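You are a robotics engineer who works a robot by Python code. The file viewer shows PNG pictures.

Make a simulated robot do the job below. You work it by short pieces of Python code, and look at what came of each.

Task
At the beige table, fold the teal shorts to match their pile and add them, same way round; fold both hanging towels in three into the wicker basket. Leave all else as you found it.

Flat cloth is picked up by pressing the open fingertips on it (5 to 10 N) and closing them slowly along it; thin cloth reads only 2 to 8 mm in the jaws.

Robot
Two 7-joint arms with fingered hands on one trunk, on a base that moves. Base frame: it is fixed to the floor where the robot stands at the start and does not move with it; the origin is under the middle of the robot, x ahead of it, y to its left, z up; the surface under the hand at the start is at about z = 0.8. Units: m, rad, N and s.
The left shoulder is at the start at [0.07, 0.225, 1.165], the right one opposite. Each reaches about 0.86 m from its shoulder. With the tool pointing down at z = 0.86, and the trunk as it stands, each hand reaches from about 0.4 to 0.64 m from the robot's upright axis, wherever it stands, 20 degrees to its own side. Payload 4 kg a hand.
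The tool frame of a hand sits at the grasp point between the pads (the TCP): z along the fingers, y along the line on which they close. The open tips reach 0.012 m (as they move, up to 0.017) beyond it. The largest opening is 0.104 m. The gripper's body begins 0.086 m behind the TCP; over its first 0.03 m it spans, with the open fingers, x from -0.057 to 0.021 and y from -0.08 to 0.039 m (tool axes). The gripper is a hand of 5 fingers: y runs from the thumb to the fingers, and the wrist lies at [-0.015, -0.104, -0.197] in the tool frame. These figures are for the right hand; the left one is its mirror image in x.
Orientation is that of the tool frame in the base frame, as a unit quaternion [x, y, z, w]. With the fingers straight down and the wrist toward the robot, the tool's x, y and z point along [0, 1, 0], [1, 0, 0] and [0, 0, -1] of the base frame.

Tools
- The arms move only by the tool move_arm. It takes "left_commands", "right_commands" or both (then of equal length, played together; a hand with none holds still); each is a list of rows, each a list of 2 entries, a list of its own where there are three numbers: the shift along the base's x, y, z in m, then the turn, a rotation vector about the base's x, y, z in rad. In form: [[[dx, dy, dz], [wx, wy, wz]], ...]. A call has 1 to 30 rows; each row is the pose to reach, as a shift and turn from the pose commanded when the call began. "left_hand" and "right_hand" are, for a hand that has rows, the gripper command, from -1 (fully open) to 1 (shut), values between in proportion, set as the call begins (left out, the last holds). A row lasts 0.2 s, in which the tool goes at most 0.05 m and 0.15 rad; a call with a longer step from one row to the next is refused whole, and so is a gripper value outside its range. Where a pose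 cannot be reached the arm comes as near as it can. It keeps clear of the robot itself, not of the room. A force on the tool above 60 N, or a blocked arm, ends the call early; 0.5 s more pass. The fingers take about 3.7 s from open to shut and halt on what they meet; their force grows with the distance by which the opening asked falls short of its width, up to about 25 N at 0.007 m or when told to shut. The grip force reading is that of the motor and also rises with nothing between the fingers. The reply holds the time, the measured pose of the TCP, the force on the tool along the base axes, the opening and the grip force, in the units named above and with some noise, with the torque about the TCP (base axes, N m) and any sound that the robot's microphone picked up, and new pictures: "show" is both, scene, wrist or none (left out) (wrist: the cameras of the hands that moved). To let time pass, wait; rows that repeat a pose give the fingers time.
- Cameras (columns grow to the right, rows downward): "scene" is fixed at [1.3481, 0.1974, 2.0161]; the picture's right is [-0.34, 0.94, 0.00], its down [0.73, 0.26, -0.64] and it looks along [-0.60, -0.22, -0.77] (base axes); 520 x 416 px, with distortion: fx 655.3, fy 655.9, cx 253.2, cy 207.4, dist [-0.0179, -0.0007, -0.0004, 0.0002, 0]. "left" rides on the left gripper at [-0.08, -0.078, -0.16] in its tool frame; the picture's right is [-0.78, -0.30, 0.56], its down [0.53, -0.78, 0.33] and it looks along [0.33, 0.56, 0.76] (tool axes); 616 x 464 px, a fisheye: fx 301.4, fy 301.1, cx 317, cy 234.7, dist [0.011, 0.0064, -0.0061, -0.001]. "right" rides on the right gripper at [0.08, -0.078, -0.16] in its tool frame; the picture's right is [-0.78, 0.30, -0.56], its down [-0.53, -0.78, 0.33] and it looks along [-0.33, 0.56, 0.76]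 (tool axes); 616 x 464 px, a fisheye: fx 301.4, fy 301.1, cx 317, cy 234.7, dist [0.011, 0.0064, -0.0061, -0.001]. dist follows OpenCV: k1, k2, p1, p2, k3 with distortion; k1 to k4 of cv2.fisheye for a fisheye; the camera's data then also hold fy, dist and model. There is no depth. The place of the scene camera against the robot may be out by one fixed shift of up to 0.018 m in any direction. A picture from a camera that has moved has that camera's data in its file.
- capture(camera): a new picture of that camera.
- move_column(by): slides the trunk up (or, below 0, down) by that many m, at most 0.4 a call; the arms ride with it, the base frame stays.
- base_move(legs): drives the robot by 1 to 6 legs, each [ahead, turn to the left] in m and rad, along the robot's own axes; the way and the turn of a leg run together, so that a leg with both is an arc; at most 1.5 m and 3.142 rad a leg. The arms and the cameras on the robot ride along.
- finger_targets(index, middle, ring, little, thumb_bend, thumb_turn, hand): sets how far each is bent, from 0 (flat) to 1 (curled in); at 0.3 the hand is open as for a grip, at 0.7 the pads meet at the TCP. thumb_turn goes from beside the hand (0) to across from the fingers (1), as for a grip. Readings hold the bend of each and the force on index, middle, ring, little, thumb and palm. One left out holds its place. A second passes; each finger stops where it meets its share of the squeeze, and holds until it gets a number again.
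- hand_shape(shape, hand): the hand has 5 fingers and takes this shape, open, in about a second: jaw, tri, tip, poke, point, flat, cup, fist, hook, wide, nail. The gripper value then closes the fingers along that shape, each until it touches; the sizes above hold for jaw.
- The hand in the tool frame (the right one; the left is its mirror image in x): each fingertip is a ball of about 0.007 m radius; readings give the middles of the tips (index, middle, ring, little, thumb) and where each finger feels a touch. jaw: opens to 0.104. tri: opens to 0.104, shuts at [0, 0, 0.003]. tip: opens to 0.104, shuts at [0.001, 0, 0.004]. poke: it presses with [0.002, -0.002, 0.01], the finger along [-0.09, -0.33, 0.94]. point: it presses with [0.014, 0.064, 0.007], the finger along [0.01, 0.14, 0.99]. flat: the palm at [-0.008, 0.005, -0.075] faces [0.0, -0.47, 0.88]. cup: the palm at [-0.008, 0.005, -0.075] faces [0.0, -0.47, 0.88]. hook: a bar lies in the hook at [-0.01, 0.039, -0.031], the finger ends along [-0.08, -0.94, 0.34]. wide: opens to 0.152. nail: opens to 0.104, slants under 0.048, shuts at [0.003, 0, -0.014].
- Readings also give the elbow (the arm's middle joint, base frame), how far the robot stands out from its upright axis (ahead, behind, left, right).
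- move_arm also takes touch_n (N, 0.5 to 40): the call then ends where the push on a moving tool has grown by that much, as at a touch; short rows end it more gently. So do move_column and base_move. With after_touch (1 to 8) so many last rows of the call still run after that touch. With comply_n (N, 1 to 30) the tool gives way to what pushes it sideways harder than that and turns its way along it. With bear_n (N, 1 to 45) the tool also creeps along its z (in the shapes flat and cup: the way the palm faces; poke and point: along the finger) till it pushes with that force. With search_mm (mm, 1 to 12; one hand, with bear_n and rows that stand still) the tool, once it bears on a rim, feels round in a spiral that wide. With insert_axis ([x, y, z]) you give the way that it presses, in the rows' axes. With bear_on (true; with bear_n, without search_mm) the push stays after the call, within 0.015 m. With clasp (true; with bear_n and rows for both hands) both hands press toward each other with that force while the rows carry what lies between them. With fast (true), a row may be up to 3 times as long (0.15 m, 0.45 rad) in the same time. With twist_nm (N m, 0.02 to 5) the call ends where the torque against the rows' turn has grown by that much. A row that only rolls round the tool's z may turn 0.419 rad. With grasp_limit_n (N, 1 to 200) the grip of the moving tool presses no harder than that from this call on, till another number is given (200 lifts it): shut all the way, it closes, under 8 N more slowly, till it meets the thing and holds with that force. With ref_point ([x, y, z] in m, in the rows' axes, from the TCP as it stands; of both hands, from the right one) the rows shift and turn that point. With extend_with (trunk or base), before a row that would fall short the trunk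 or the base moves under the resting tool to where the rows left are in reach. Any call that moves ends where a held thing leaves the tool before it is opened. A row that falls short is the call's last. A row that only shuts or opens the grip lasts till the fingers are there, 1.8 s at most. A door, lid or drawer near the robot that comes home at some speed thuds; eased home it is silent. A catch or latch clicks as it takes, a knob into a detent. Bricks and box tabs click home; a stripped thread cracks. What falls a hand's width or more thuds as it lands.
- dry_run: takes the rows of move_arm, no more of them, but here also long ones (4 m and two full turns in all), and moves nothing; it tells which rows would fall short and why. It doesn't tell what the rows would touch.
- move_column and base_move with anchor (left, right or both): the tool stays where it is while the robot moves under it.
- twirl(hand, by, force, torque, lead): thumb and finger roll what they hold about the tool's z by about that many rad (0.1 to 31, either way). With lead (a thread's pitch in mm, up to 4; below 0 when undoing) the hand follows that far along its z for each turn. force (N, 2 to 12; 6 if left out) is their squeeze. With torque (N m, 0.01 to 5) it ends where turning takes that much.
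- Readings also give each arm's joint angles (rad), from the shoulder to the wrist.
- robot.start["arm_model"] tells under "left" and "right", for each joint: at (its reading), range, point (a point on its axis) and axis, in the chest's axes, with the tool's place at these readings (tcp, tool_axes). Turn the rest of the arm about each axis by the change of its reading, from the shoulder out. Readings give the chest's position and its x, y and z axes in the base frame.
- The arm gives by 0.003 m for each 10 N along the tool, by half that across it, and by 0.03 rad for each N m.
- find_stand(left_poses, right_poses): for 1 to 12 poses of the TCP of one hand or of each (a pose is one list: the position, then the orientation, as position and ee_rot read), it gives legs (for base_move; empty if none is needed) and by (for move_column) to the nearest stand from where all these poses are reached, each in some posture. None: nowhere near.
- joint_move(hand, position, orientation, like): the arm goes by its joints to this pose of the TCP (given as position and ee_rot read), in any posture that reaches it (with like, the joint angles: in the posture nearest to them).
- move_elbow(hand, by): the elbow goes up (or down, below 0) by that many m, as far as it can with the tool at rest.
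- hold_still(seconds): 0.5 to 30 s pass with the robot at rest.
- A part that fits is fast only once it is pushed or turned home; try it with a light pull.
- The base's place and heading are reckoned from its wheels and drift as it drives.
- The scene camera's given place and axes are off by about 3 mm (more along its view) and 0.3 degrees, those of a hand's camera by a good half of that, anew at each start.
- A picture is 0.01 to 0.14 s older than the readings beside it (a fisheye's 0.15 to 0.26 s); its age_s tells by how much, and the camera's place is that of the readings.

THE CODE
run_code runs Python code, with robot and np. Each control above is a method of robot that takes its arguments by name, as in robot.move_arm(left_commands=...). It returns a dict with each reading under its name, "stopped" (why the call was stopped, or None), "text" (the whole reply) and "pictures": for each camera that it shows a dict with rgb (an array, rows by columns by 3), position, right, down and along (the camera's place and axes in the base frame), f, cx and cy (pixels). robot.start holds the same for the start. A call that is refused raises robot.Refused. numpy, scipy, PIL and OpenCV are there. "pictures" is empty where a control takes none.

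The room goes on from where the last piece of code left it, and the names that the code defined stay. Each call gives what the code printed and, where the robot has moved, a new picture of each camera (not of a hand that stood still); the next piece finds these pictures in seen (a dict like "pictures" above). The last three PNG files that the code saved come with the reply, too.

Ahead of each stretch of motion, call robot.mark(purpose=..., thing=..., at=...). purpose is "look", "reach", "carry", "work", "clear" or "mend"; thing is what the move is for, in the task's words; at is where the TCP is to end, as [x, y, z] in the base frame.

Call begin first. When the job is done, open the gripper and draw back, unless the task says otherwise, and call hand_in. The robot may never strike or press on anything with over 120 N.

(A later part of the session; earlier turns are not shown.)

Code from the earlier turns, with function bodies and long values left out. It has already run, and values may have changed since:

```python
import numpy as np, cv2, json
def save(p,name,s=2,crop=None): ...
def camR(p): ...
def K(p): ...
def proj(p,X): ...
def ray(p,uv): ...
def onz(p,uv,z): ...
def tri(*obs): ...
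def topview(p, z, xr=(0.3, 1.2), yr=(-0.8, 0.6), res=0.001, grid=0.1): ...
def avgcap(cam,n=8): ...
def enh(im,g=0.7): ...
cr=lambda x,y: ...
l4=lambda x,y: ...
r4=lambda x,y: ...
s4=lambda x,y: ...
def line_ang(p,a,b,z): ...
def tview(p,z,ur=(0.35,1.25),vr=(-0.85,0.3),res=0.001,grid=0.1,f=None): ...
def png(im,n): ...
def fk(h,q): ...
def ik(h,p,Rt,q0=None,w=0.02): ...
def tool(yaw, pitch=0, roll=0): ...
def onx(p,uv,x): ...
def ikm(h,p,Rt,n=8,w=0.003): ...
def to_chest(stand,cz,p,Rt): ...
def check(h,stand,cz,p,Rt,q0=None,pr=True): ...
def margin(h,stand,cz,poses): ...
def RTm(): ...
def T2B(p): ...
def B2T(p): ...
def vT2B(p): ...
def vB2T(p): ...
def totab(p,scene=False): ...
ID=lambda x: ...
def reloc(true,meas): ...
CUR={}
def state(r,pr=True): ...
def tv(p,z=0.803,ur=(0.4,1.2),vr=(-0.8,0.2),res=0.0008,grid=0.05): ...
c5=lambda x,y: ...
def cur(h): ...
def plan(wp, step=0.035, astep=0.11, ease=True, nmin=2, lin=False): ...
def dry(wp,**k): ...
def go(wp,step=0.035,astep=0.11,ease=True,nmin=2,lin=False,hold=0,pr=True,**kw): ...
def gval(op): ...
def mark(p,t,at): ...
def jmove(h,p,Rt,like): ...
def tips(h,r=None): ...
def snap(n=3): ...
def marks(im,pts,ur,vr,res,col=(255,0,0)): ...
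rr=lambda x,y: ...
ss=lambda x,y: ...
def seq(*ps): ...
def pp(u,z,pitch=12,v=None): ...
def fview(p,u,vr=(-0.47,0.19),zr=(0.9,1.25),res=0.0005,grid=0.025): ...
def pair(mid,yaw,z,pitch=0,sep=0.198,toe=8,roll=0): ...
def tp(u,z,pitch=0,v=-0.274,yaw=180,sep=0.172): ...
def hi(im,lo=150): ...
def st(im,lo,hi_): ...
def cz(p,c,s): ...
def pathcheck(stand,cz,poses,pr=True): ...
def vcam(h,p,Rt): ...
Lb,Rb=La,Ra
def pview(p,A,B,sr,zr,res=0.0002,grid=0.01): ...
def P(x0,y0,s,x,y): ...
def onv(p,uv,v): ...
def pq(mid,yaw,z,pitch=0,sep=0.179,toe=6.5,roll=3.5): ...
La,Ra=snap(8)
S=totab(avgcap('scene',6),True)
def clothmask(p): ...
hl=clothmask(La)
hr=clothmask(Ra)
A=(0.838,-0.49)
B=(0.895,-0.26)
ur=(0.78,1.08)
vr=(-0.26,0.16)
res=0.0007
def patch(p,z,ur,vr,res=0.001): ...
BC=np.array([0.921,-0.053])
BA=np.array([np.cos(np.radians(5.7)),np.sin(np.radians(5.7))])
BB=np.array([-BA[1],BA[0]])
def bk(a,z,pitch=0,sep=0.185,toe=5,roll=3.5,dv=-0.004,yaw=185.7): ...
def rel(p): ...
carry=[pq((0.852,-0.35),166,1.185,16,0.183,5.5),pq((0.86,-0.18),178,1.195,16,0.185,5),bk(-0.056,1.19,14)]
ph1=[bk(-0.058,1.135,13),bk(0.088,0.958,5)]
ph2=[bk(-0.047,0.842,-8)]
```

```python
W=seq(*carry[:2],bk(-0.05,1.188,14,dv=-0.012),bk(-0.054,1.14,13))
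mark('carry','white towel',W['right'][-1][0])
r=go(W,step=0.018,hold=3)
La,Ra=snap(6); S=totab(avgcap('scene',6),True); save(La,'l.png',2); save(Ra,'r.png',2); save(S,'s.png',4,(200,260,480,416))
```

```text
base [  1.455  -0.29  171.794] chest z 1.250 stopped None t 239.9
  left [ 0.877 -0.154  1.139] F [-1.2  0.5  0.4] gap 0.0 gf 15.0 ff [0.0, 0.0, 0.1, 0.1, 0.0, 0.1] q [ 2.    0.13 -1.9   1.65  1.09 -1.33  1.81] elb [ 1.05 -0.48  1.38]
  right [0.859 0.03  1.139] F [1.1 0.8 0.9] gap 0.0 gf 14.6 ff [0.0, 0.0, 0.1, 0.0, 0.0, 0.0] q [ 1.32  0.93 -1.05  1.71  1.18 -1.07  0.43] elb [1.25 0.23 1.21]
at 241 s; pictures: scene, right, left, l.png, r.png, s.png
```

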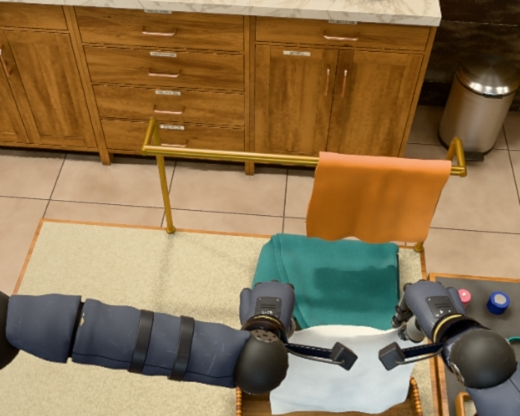

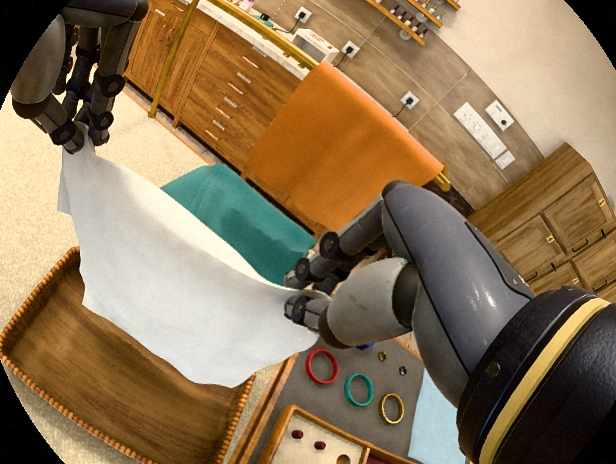

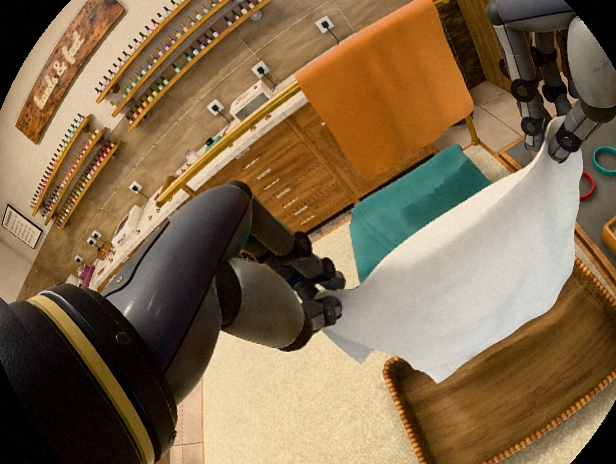

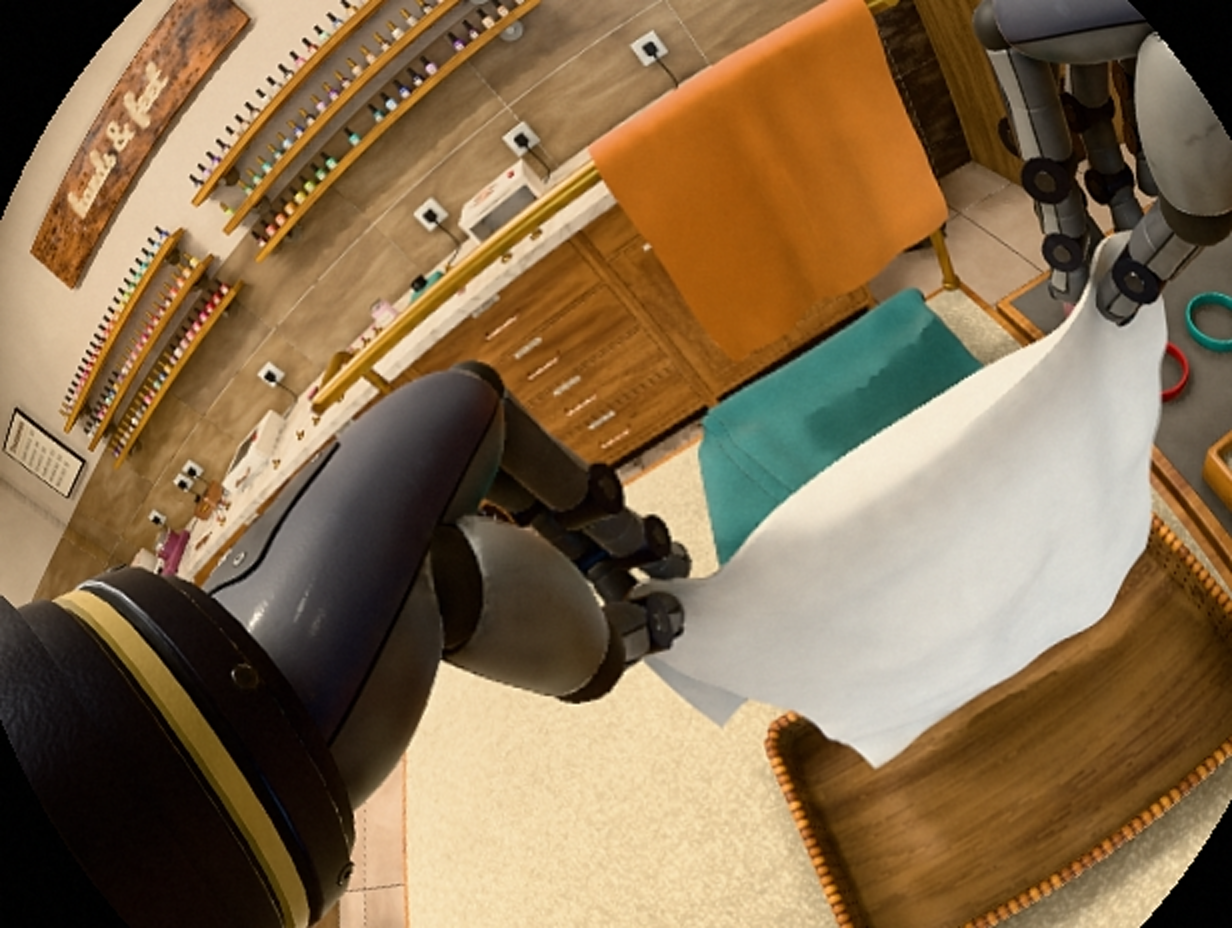

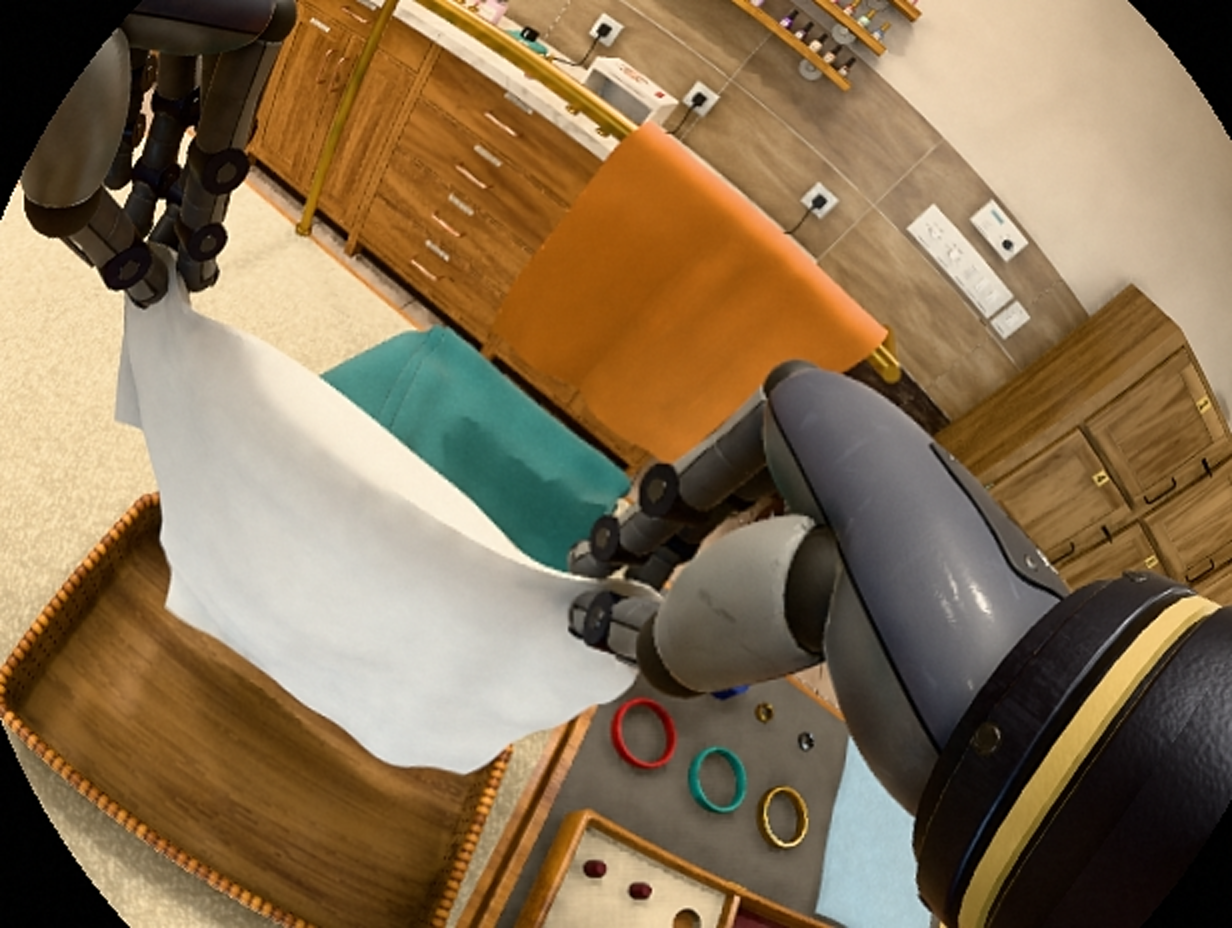

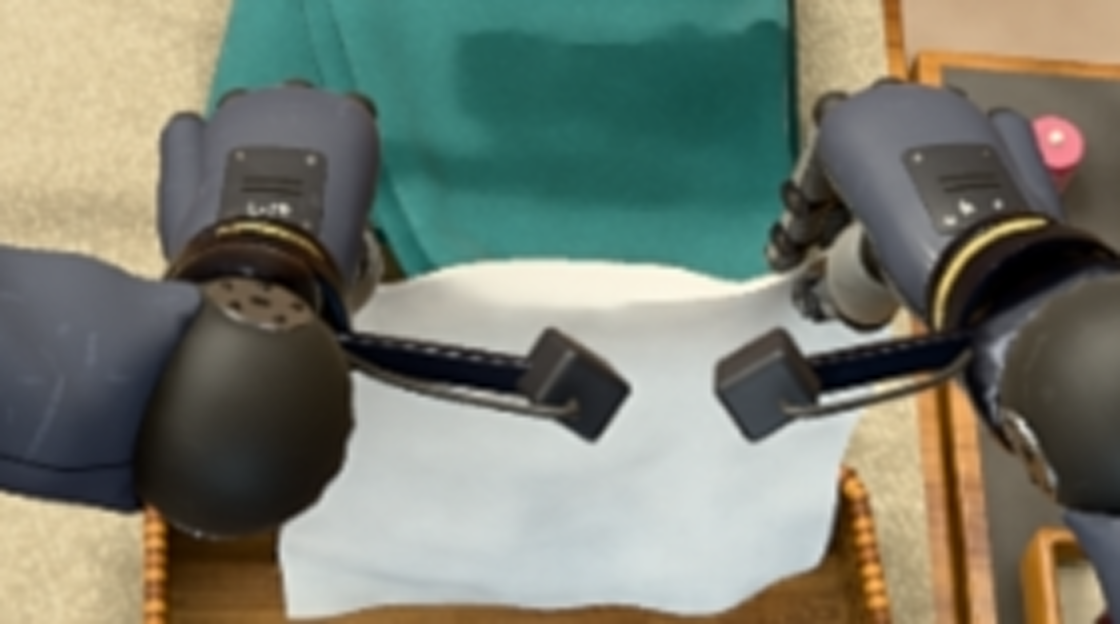

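```python
La,Ra=snap(8); S=totab(avgcap('scene',8),True)
def cmask(p,thr=55):
    hsv=cv2.cvtColor(p['rgb'],cv2.COLOR_RGB2HSV); return ((hsv[...,1]<thr)&(hsv[...,2]>110)).astype(np.float32)
# carve the hull of the lower part of the towel
aa=np.arange(-0.11,0.02,0.002); bb=np.arange(-0.14,0.14,0.004); zz=np.arange(0.80,0.95,0.002)
Aa,Bb,Zz=np.meshgrid(aa,bb,zz,indexing='ij')
Xw=np.stack([BC[0]+Aa*BA[0]+Bb*BB[0],BC[1]+Aa*BA[1]+Bb*BB[1],Zz],-1)
# bottom silhouette in the scene picture -> rays; walk along each ray and find where it leaves the hand cameras' masks
mS=cmask(S,45); mL=cmask(La,60); mR=cmask(Ra,60)
for x in range(273,408,8):
    col=np.where(mS[380:416,x]>0)[0]
    if not len(col): continue
    y=380+col.max()+0.3
    zs=np.arange(0.95,0.79,-0.001); pts=np.array([onz(S,(x,y),z) for z in zs])
    out=[]
    for p,m in((La,mL),(Ra,mR)):
        uv=proj(p,pts).round().astype(int); ins=m[np.clip(uv[:,1],0,463),np.clip(uv[:,0],0,615)]
        k=np.argmax(ins>0) if ins.any() else -1
        out.append(rel(pts[k]))
    print(x,round(y),out)
print('corner',rel(tri((La,(438,384)),(Ra,(83,303)),(S,(272,414)))[0]))
```

```text
273 413 [array([-0.041, -0.098,  0.827]), array([-0.039, -0.098,  0.833])]
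281 413 [array([-0.043, -0.083,  0.821]), array([-0.043, -0.083,  0.822])]
289 411 [array([-0.046, -0.068,  0.824]), array([-0.046, -0.068,  0.824])]
297 410 [array([-0.046, -0.053,  0.828]), array([-0.047, -0.053,  0.827])]
305 410 [array([-0.048, -0.037,  0.824]), array([-0.046, -0.038,  0.828])]
313 410 [array([-0.049, -0.022,  0.821]), array([-0.048, -0.022,  0.824])]
321 410 [array([-0.046, -0.008,  0.827]), array([-0.046, -0.008,  0.827])]
329 411 [array([-0.046,  0.008,  0.824]), array([-0.045,  0.007,  0.825])]
337 411 [array([-0.042,  0.021,  0.834]), array([-0.041,  0.021,  0.836])]
345 411 [array([-0.046,  0.038,  0.822]), array([-0.044,  0.037,  0.827])]
353 410 [array([-0.042,  0.051,  0.837]), array([-0.04 ,  0.05 ,  0.843])]
361 411 [array([-0.04 ,  0.065,  0.838]), array([-0.035,  0.063,  0.849])]
369 413 [array([-0.036,  0.08 ,  0.838]), array([-0.034,  0.079,  0.843])]
377 412 [array([-0.036,  0.094,  0.843]), array([-0.032,  0.092,  0.852])]
385 409 [array([-0.043,  0.11 ,  0.838]), array([-0.042,  0.11 ,  0.841])]
393 405 [array([-0.05 ,  0.126,  0.841]), array([-0.048,  0.125,  0.844])]
401 402 [array([-0.05 ,  0.138,  0.854]), array([-0.048,  0.138,  0.858])]
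corner [-0.036 -0.101  0.841]
at 241 s; pictures: none, as the robot has not moved
```

```python
DV=-0.015
W0=seq(bk(-0.086,1.132,13,dv=DV))
W1=seq(bk(-0.066,1.117,12,dv=DV),bk(0.082,0.967,5,dv=DV))
mark('work','white towel',W1['right'][-1][0])
r=go(W0,step=0.007,hold=1,pr=False)
r=go(W1,step=0.011,lin=True)
La,Ra=snap(6); S=totab(avgcap('scene',6),True); save(La,'l.png',2); save(Ra,'r.png',2); save(S,'s.png',4,(200,260,480,416))
```

```text
base [  1.455  -0.29  171.794] chest z 1.249 stopped None t 248.1
  left [ 1.013 -0.152  0.966] F [-4.   1.3  1.6] gap 0.0 gf 14.9 ff [0.0, 0.0, 0.1, 0.0, 0.0, 0.0] q [ 1.75  0.   -2.04  1.92  0.91 -1.44  2.28] elb [ 1.03 -0.43  1.3 ]
  right [0.995 0.032 0.967] F [-0.3  0.4  0.7] gap 0.0 gf 14.9 ff [0.0, 0.0, 0.0, 0.1, 0.0, 0.0] q [ 0.95  1.23 -1.18  2.1   0.92 -0.86  0.68] elb [1.36 0.26 1.18]
at 249 s; pictures: scene, right, left, l.png, r.png, s.png
```

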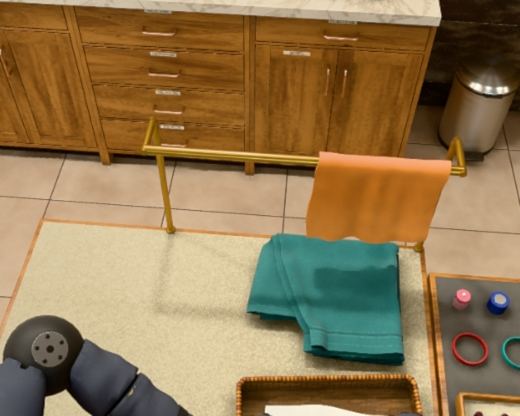

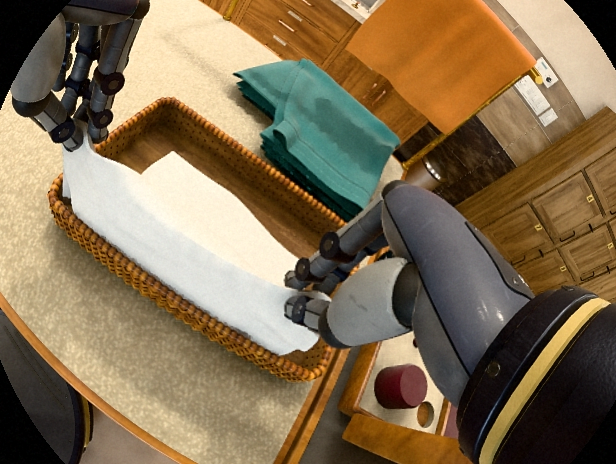

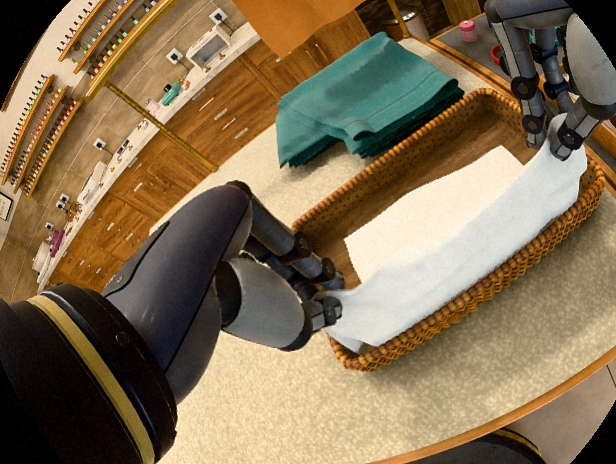

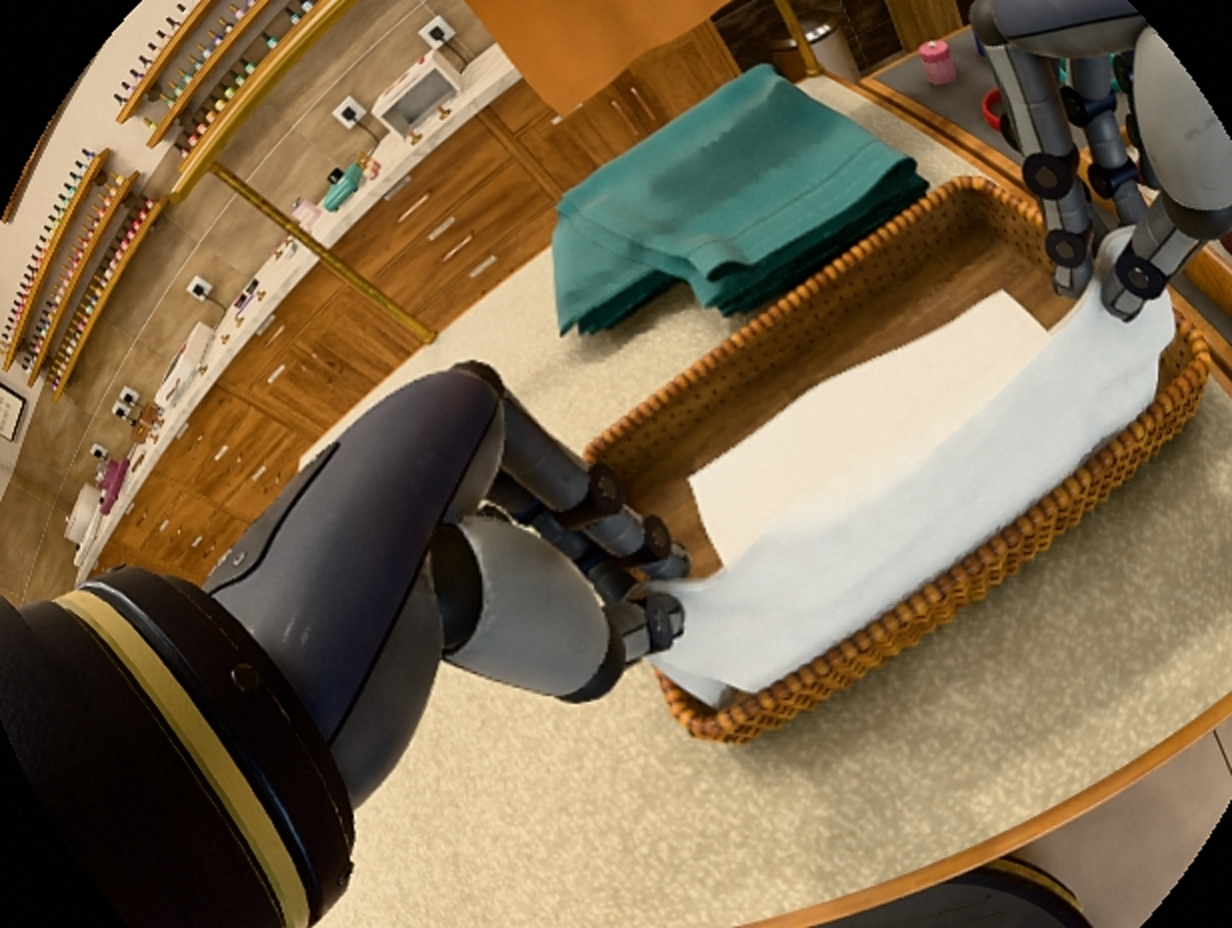

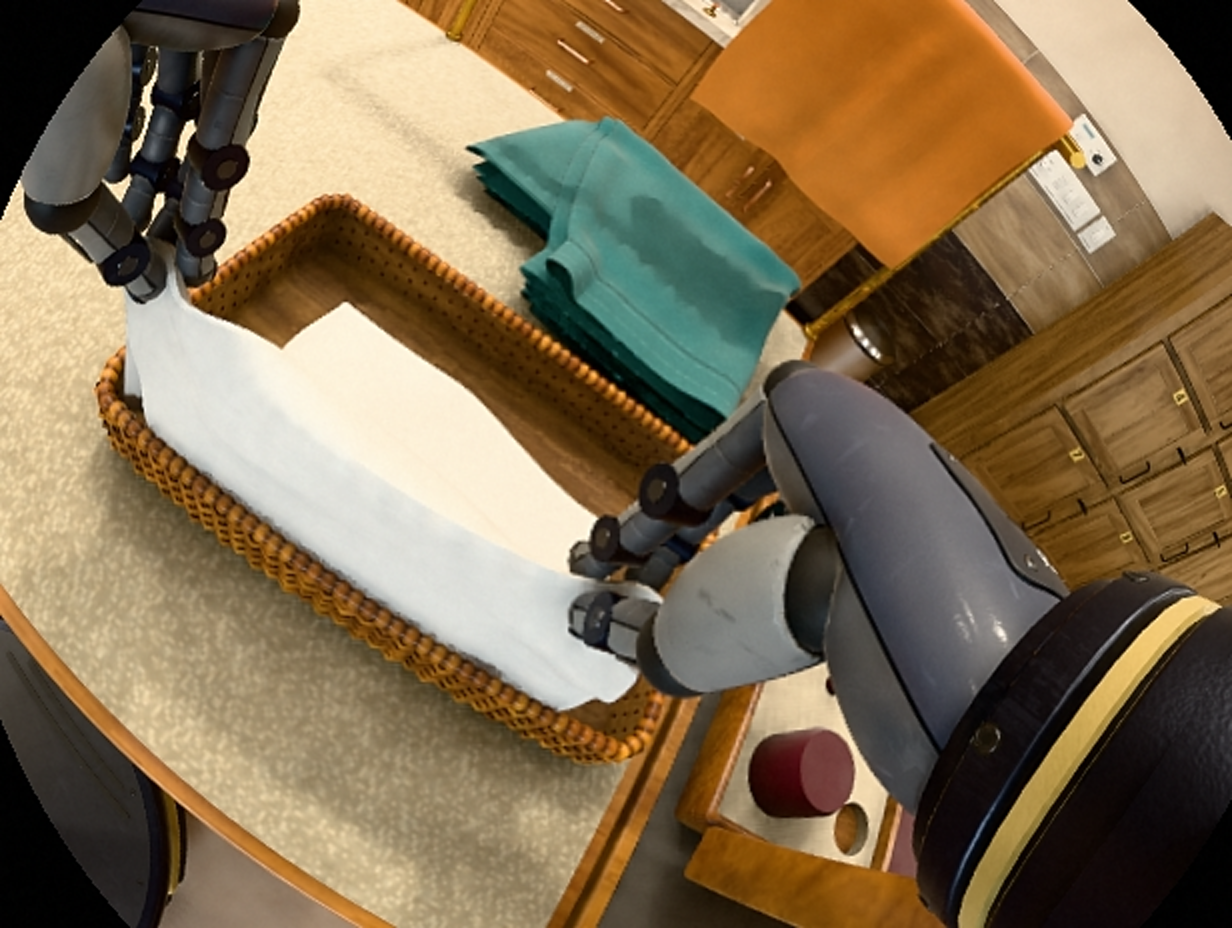

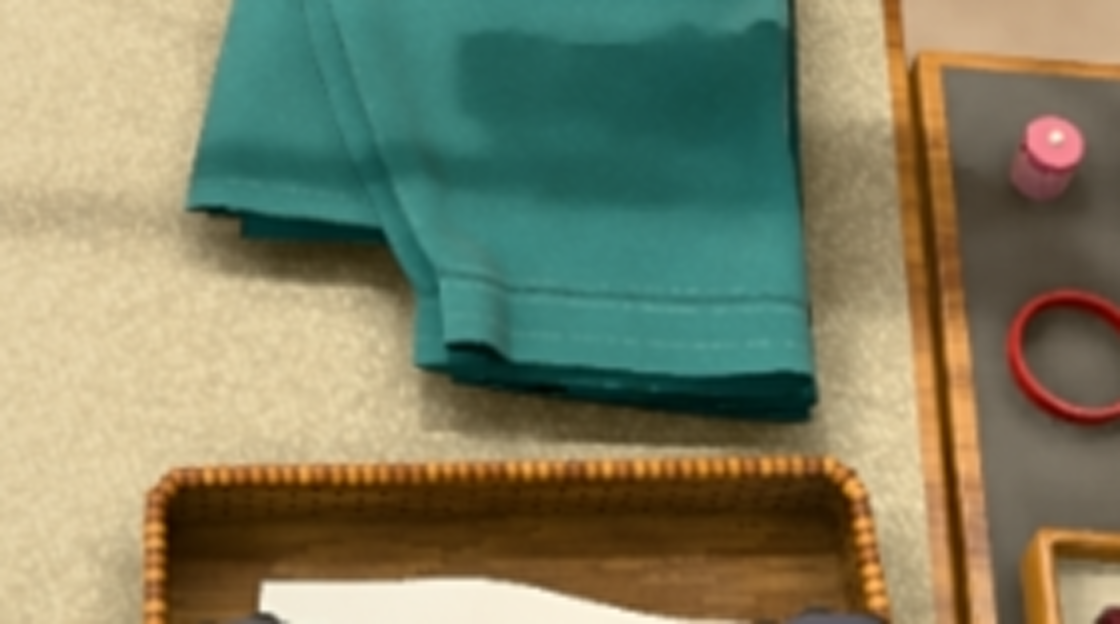

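```python
La,Ra=snap(16); S=totab(avgcap('scene',8),True)
png(cz(La,(330,130,540,300),6),'a.png'); png(cz(Ra,(125,135,310,290),6),'b.png')
print('left corner',rel(tri((La,(344.5,239.5)),(Ra,(173,151)),(S,(265,405)))[0]),tri((La,(344.5,239.5)),(Ra,(173,151)),(S,(265,405)))[1])
print('right',[rel(onz(La,(501,145),z)) for z in(0.81,0.82)])
def bview(p,z,res=0.0005,ar=(-0.12,0.12),br=(-0.18,0.18),g=0.02):
    aa=np.arange(ar[0],ar[1],res); bb=np.arange(br[0],br[1],res); Aa,Bb=np.meshgrid(aa,bb,indexing='ij')
    X=np.stack([BC[0]+Aa*BA[0]+Bb*BB[0],BC[1]+Aa*BA[1]+Bb*BB[1],np.full_like(Aa,z)],-1)
    uv=proj(p,X).astype(np.float32); im=cv2.remap(p['rgb'],uv[...,0],uv[...,1],cv2.INTER_CUBIC); ov=im.copy()
    ga=np.arange(np.ceil(ar[0]/g-1e-6)*g,ar[1],g); gb=np.arange(np.ceil(br[0]/g-1e-6)*g,br[1],g)
    for a in ga: k=int(round((a-ar[0])/res)); cv2.line(ov,(0,k),(im.shape[1],k),(0,160,255),1)
    for b in gb: k=int(round((b-br[0])/res)); cv2.line(ov,(k,0),(k,im.shape[0]),(0,160,255),1)
    im=cv2.addWeighted(im,0.7,ov,0.3,0)
    for a in ga: cv2.putText(im,'%.2f'%a,(2,int(round((a-ar[0])/res))-2),0,0.4,(255,0,0),1)
    for b in gb[::2]: cv2.putText(im,'%.2f'%b,(int(round((b-br[0])/res))+2,12),0,0.4,(255,0,0),1)
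    return im
png(np.vstack([np.hstack([bview(La,0.812),bview(Ra,0.812)]),np.hstack([bview(S,0.812),bview(Ra,0.853)])]),'c.png')
```

```text
left corner [-0.063 -0.113  0.813] [0.001 0.    0.001]
right [array([-0.04,  0.13,  0.81]), array([-0.033,  0.124,  0.82 ])]
at 249 s; pictures: a.png, b.png, c.png
```

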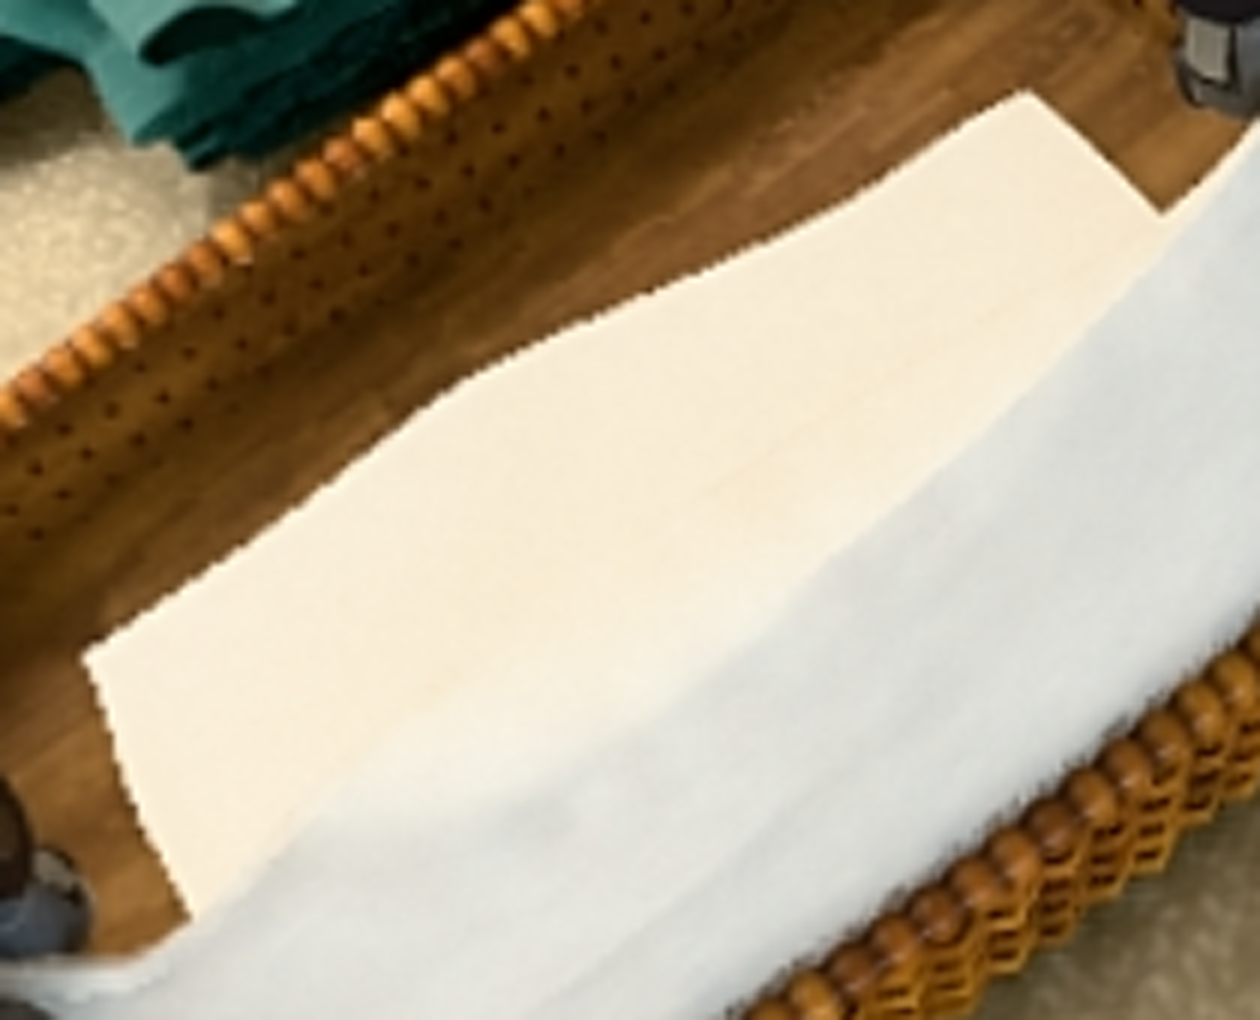

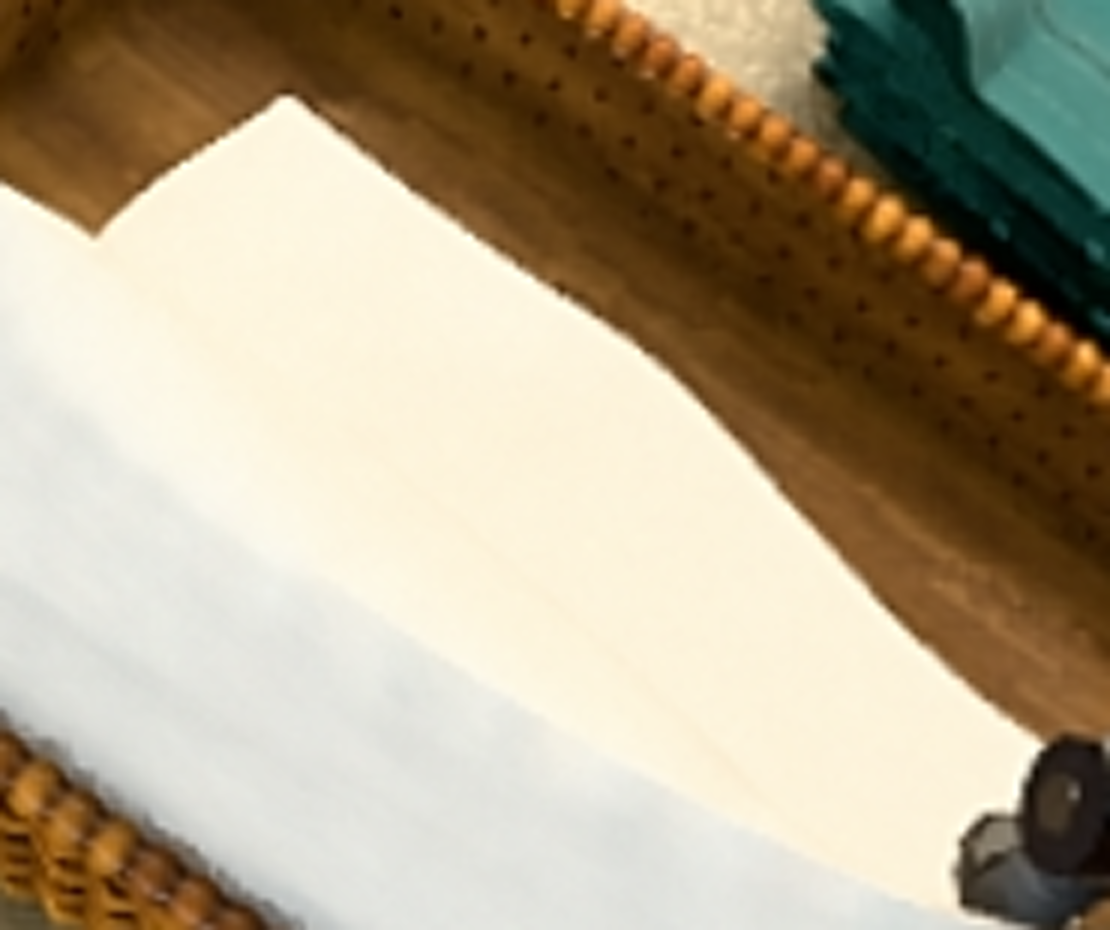

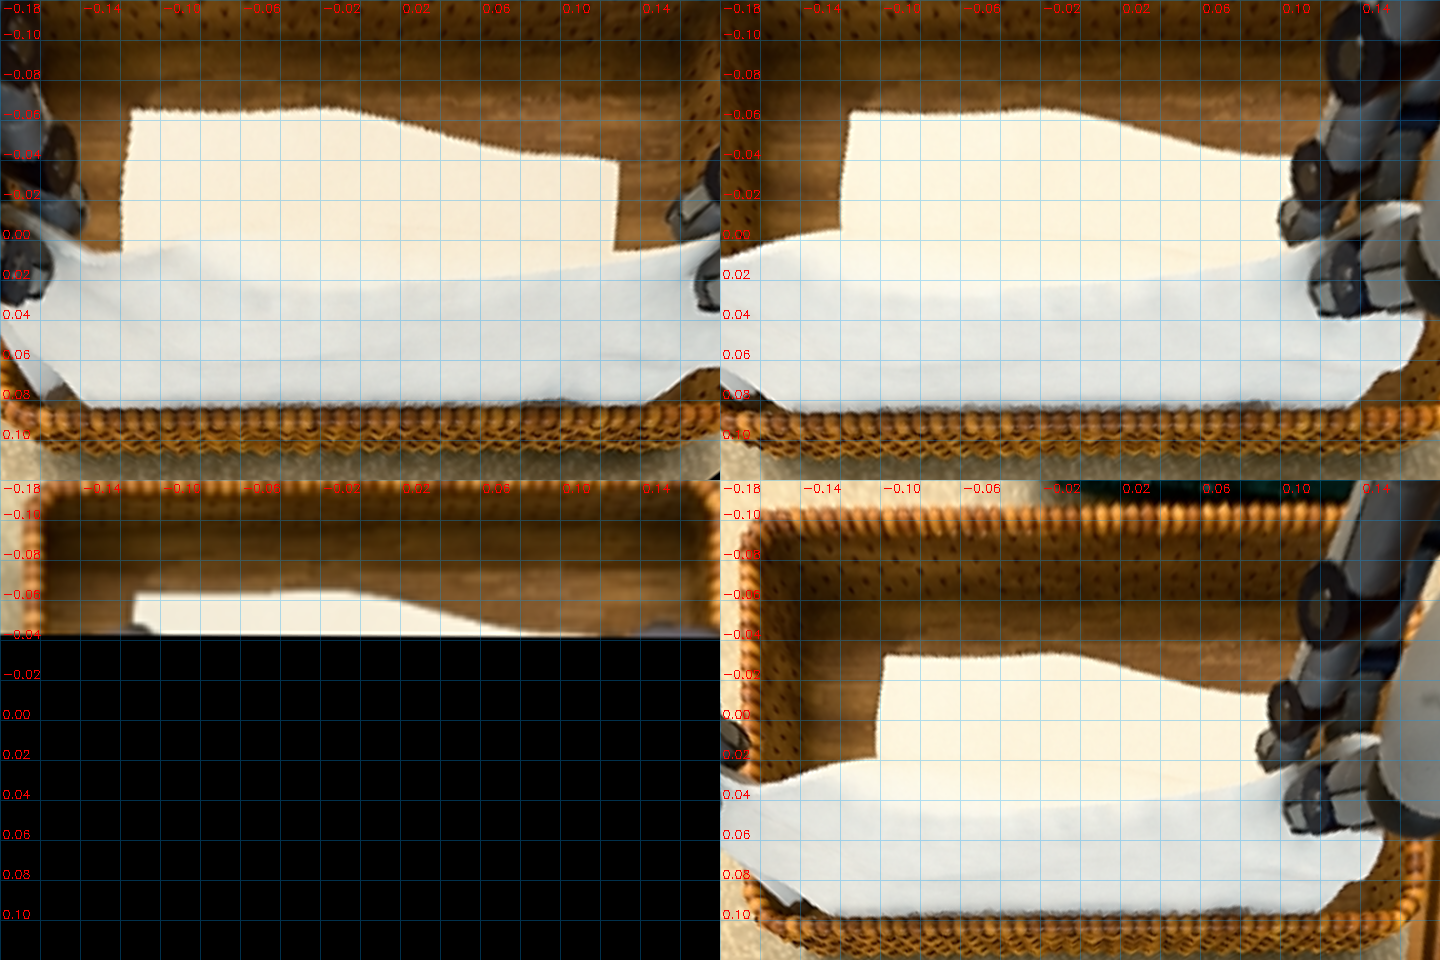

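```python
La,Ra=snap(40)
def st2(p,c,s):
    g=p['rgb'][c[1]:c[3],c[0]:c[2]].astype(float)[...,2]; m=g[g>205]
    lo,hi_=np.percentile(m,[25,99.5]); print(lo,hi_)
    return cv2.resize(np.clip((g-lo+4)*255/(hi_-lo+6),0,255).astype(np.uint8),None,fx=s,fy=s,interpolation=cv2.INTER_CUBIC)
png(st2(La,(335,135,535,295),6),'a.png'); png(st2(Ra,(135,140,305,285),6),'b.png')
```

```text
207.0 220.0
213.0 228.0
at 249 s; pictures: a.png, b.png
```

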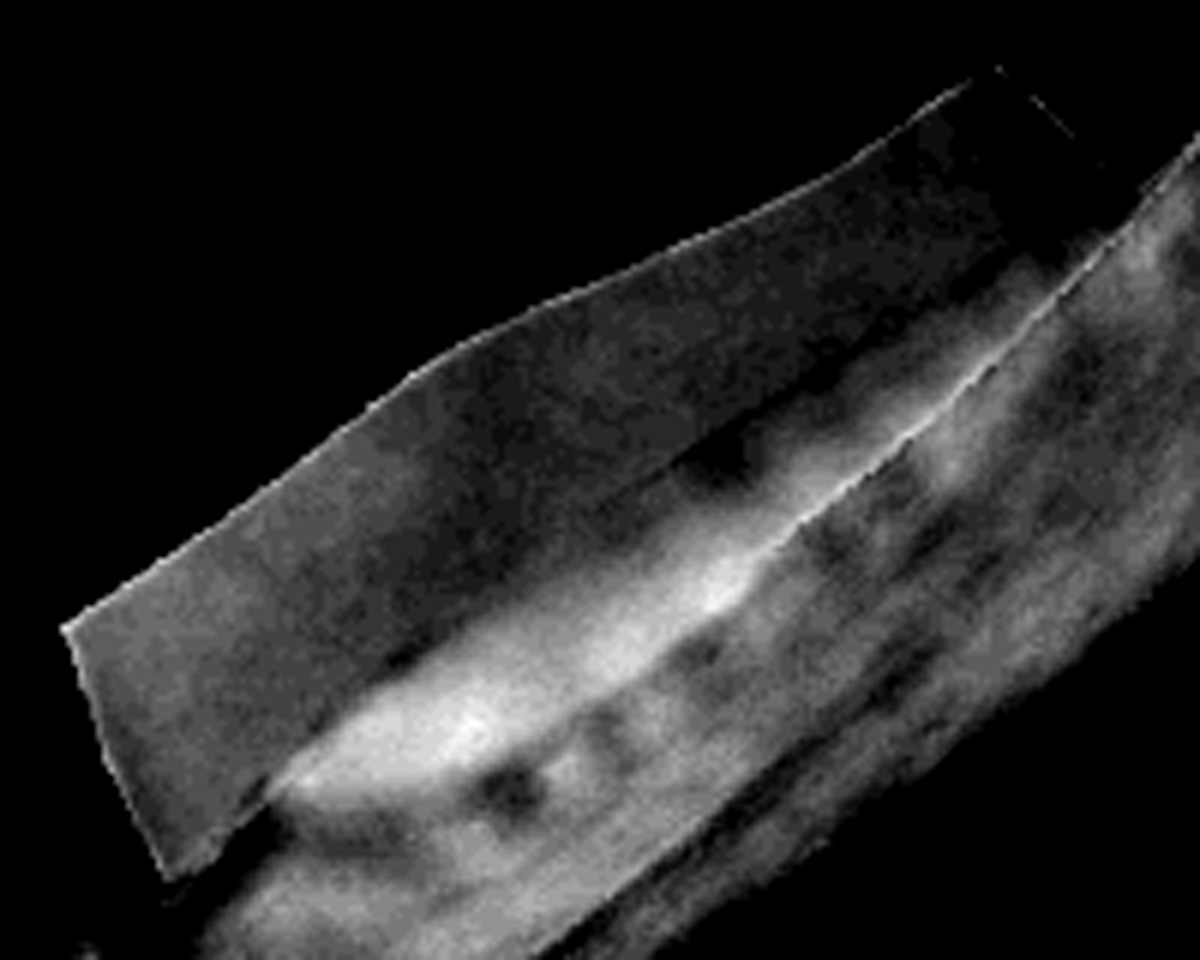

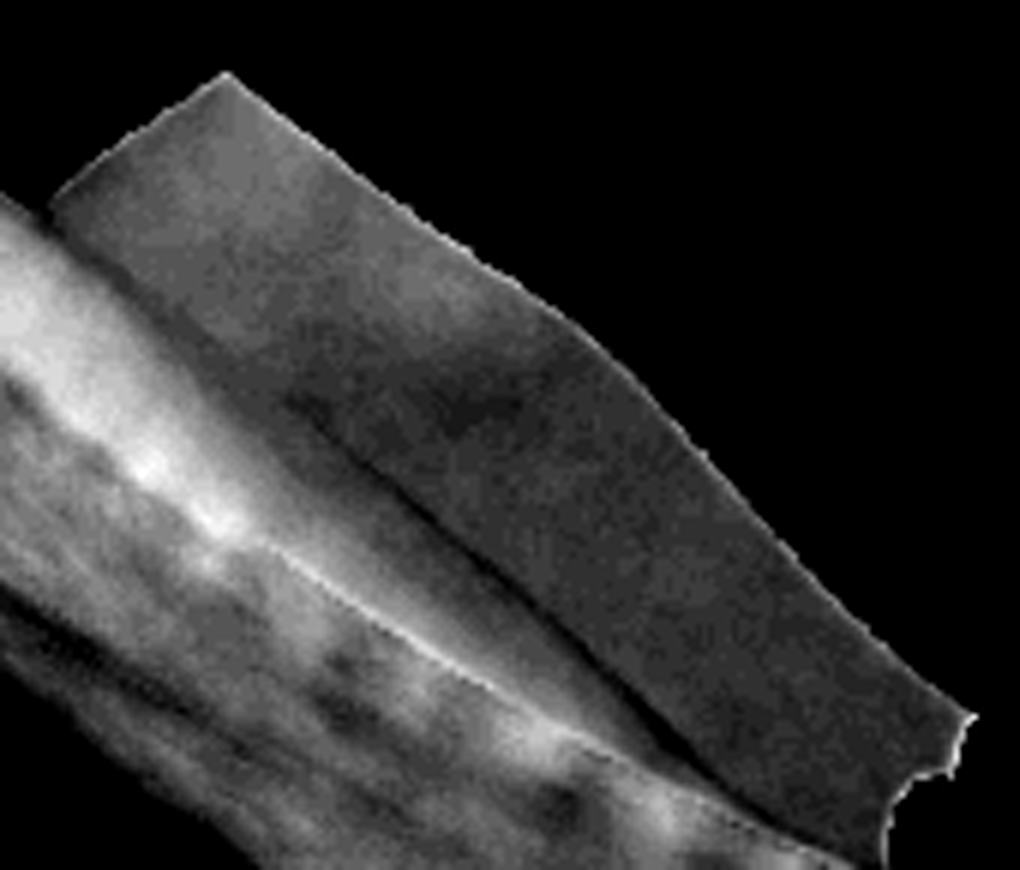

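```python
W2=seq(bk(0.063,0.955,4,dv=DV),bk(0.041,0.922,1,dv=DV),bk(-0.008,0.873,-4,dv=DV))
mark('work','white towel',bk(-0.039,0.843,-8,dv=DV)['right'][0])
r=go(W2,step=0.010,lin=True)
La,Ra=snap(8); save(La,'l.png',2); save(Ra,'r.png',2)
png(np.hstack([bview(La,0.82),bview(Ra,0.82)]),'c.png')
```

```text
base [  1.455  -0.29  171.794] chest z 1.250 stopped None t 252.7
  left [ 0.924 -0.161  0.874] F [-1.7  1.9  1.2] gap 0.0 gf 14.9 ff [0.0, 0.1, 0.0, 0.0, 0.0, 0.0] q [ 1.48  0.1  -2.01  1.52  0.86 -1.17  1.91] elb [ 1.03 -0.47  1.21]
  right [0.906 0.023 0.874] F [ 0.1 -0.9  0.4] gap 0.0 gf 14.7 ff [0.0, 0.2, 0.1, 0.0, 0.0, 0.0] q [ 0.99  0.86 -1.28  1.58  1.   -0.86  0.47] elb [1.26 0.21 1.13]
at 253 s; pictures: scene, right, left, l.png, r.png, c.png
```

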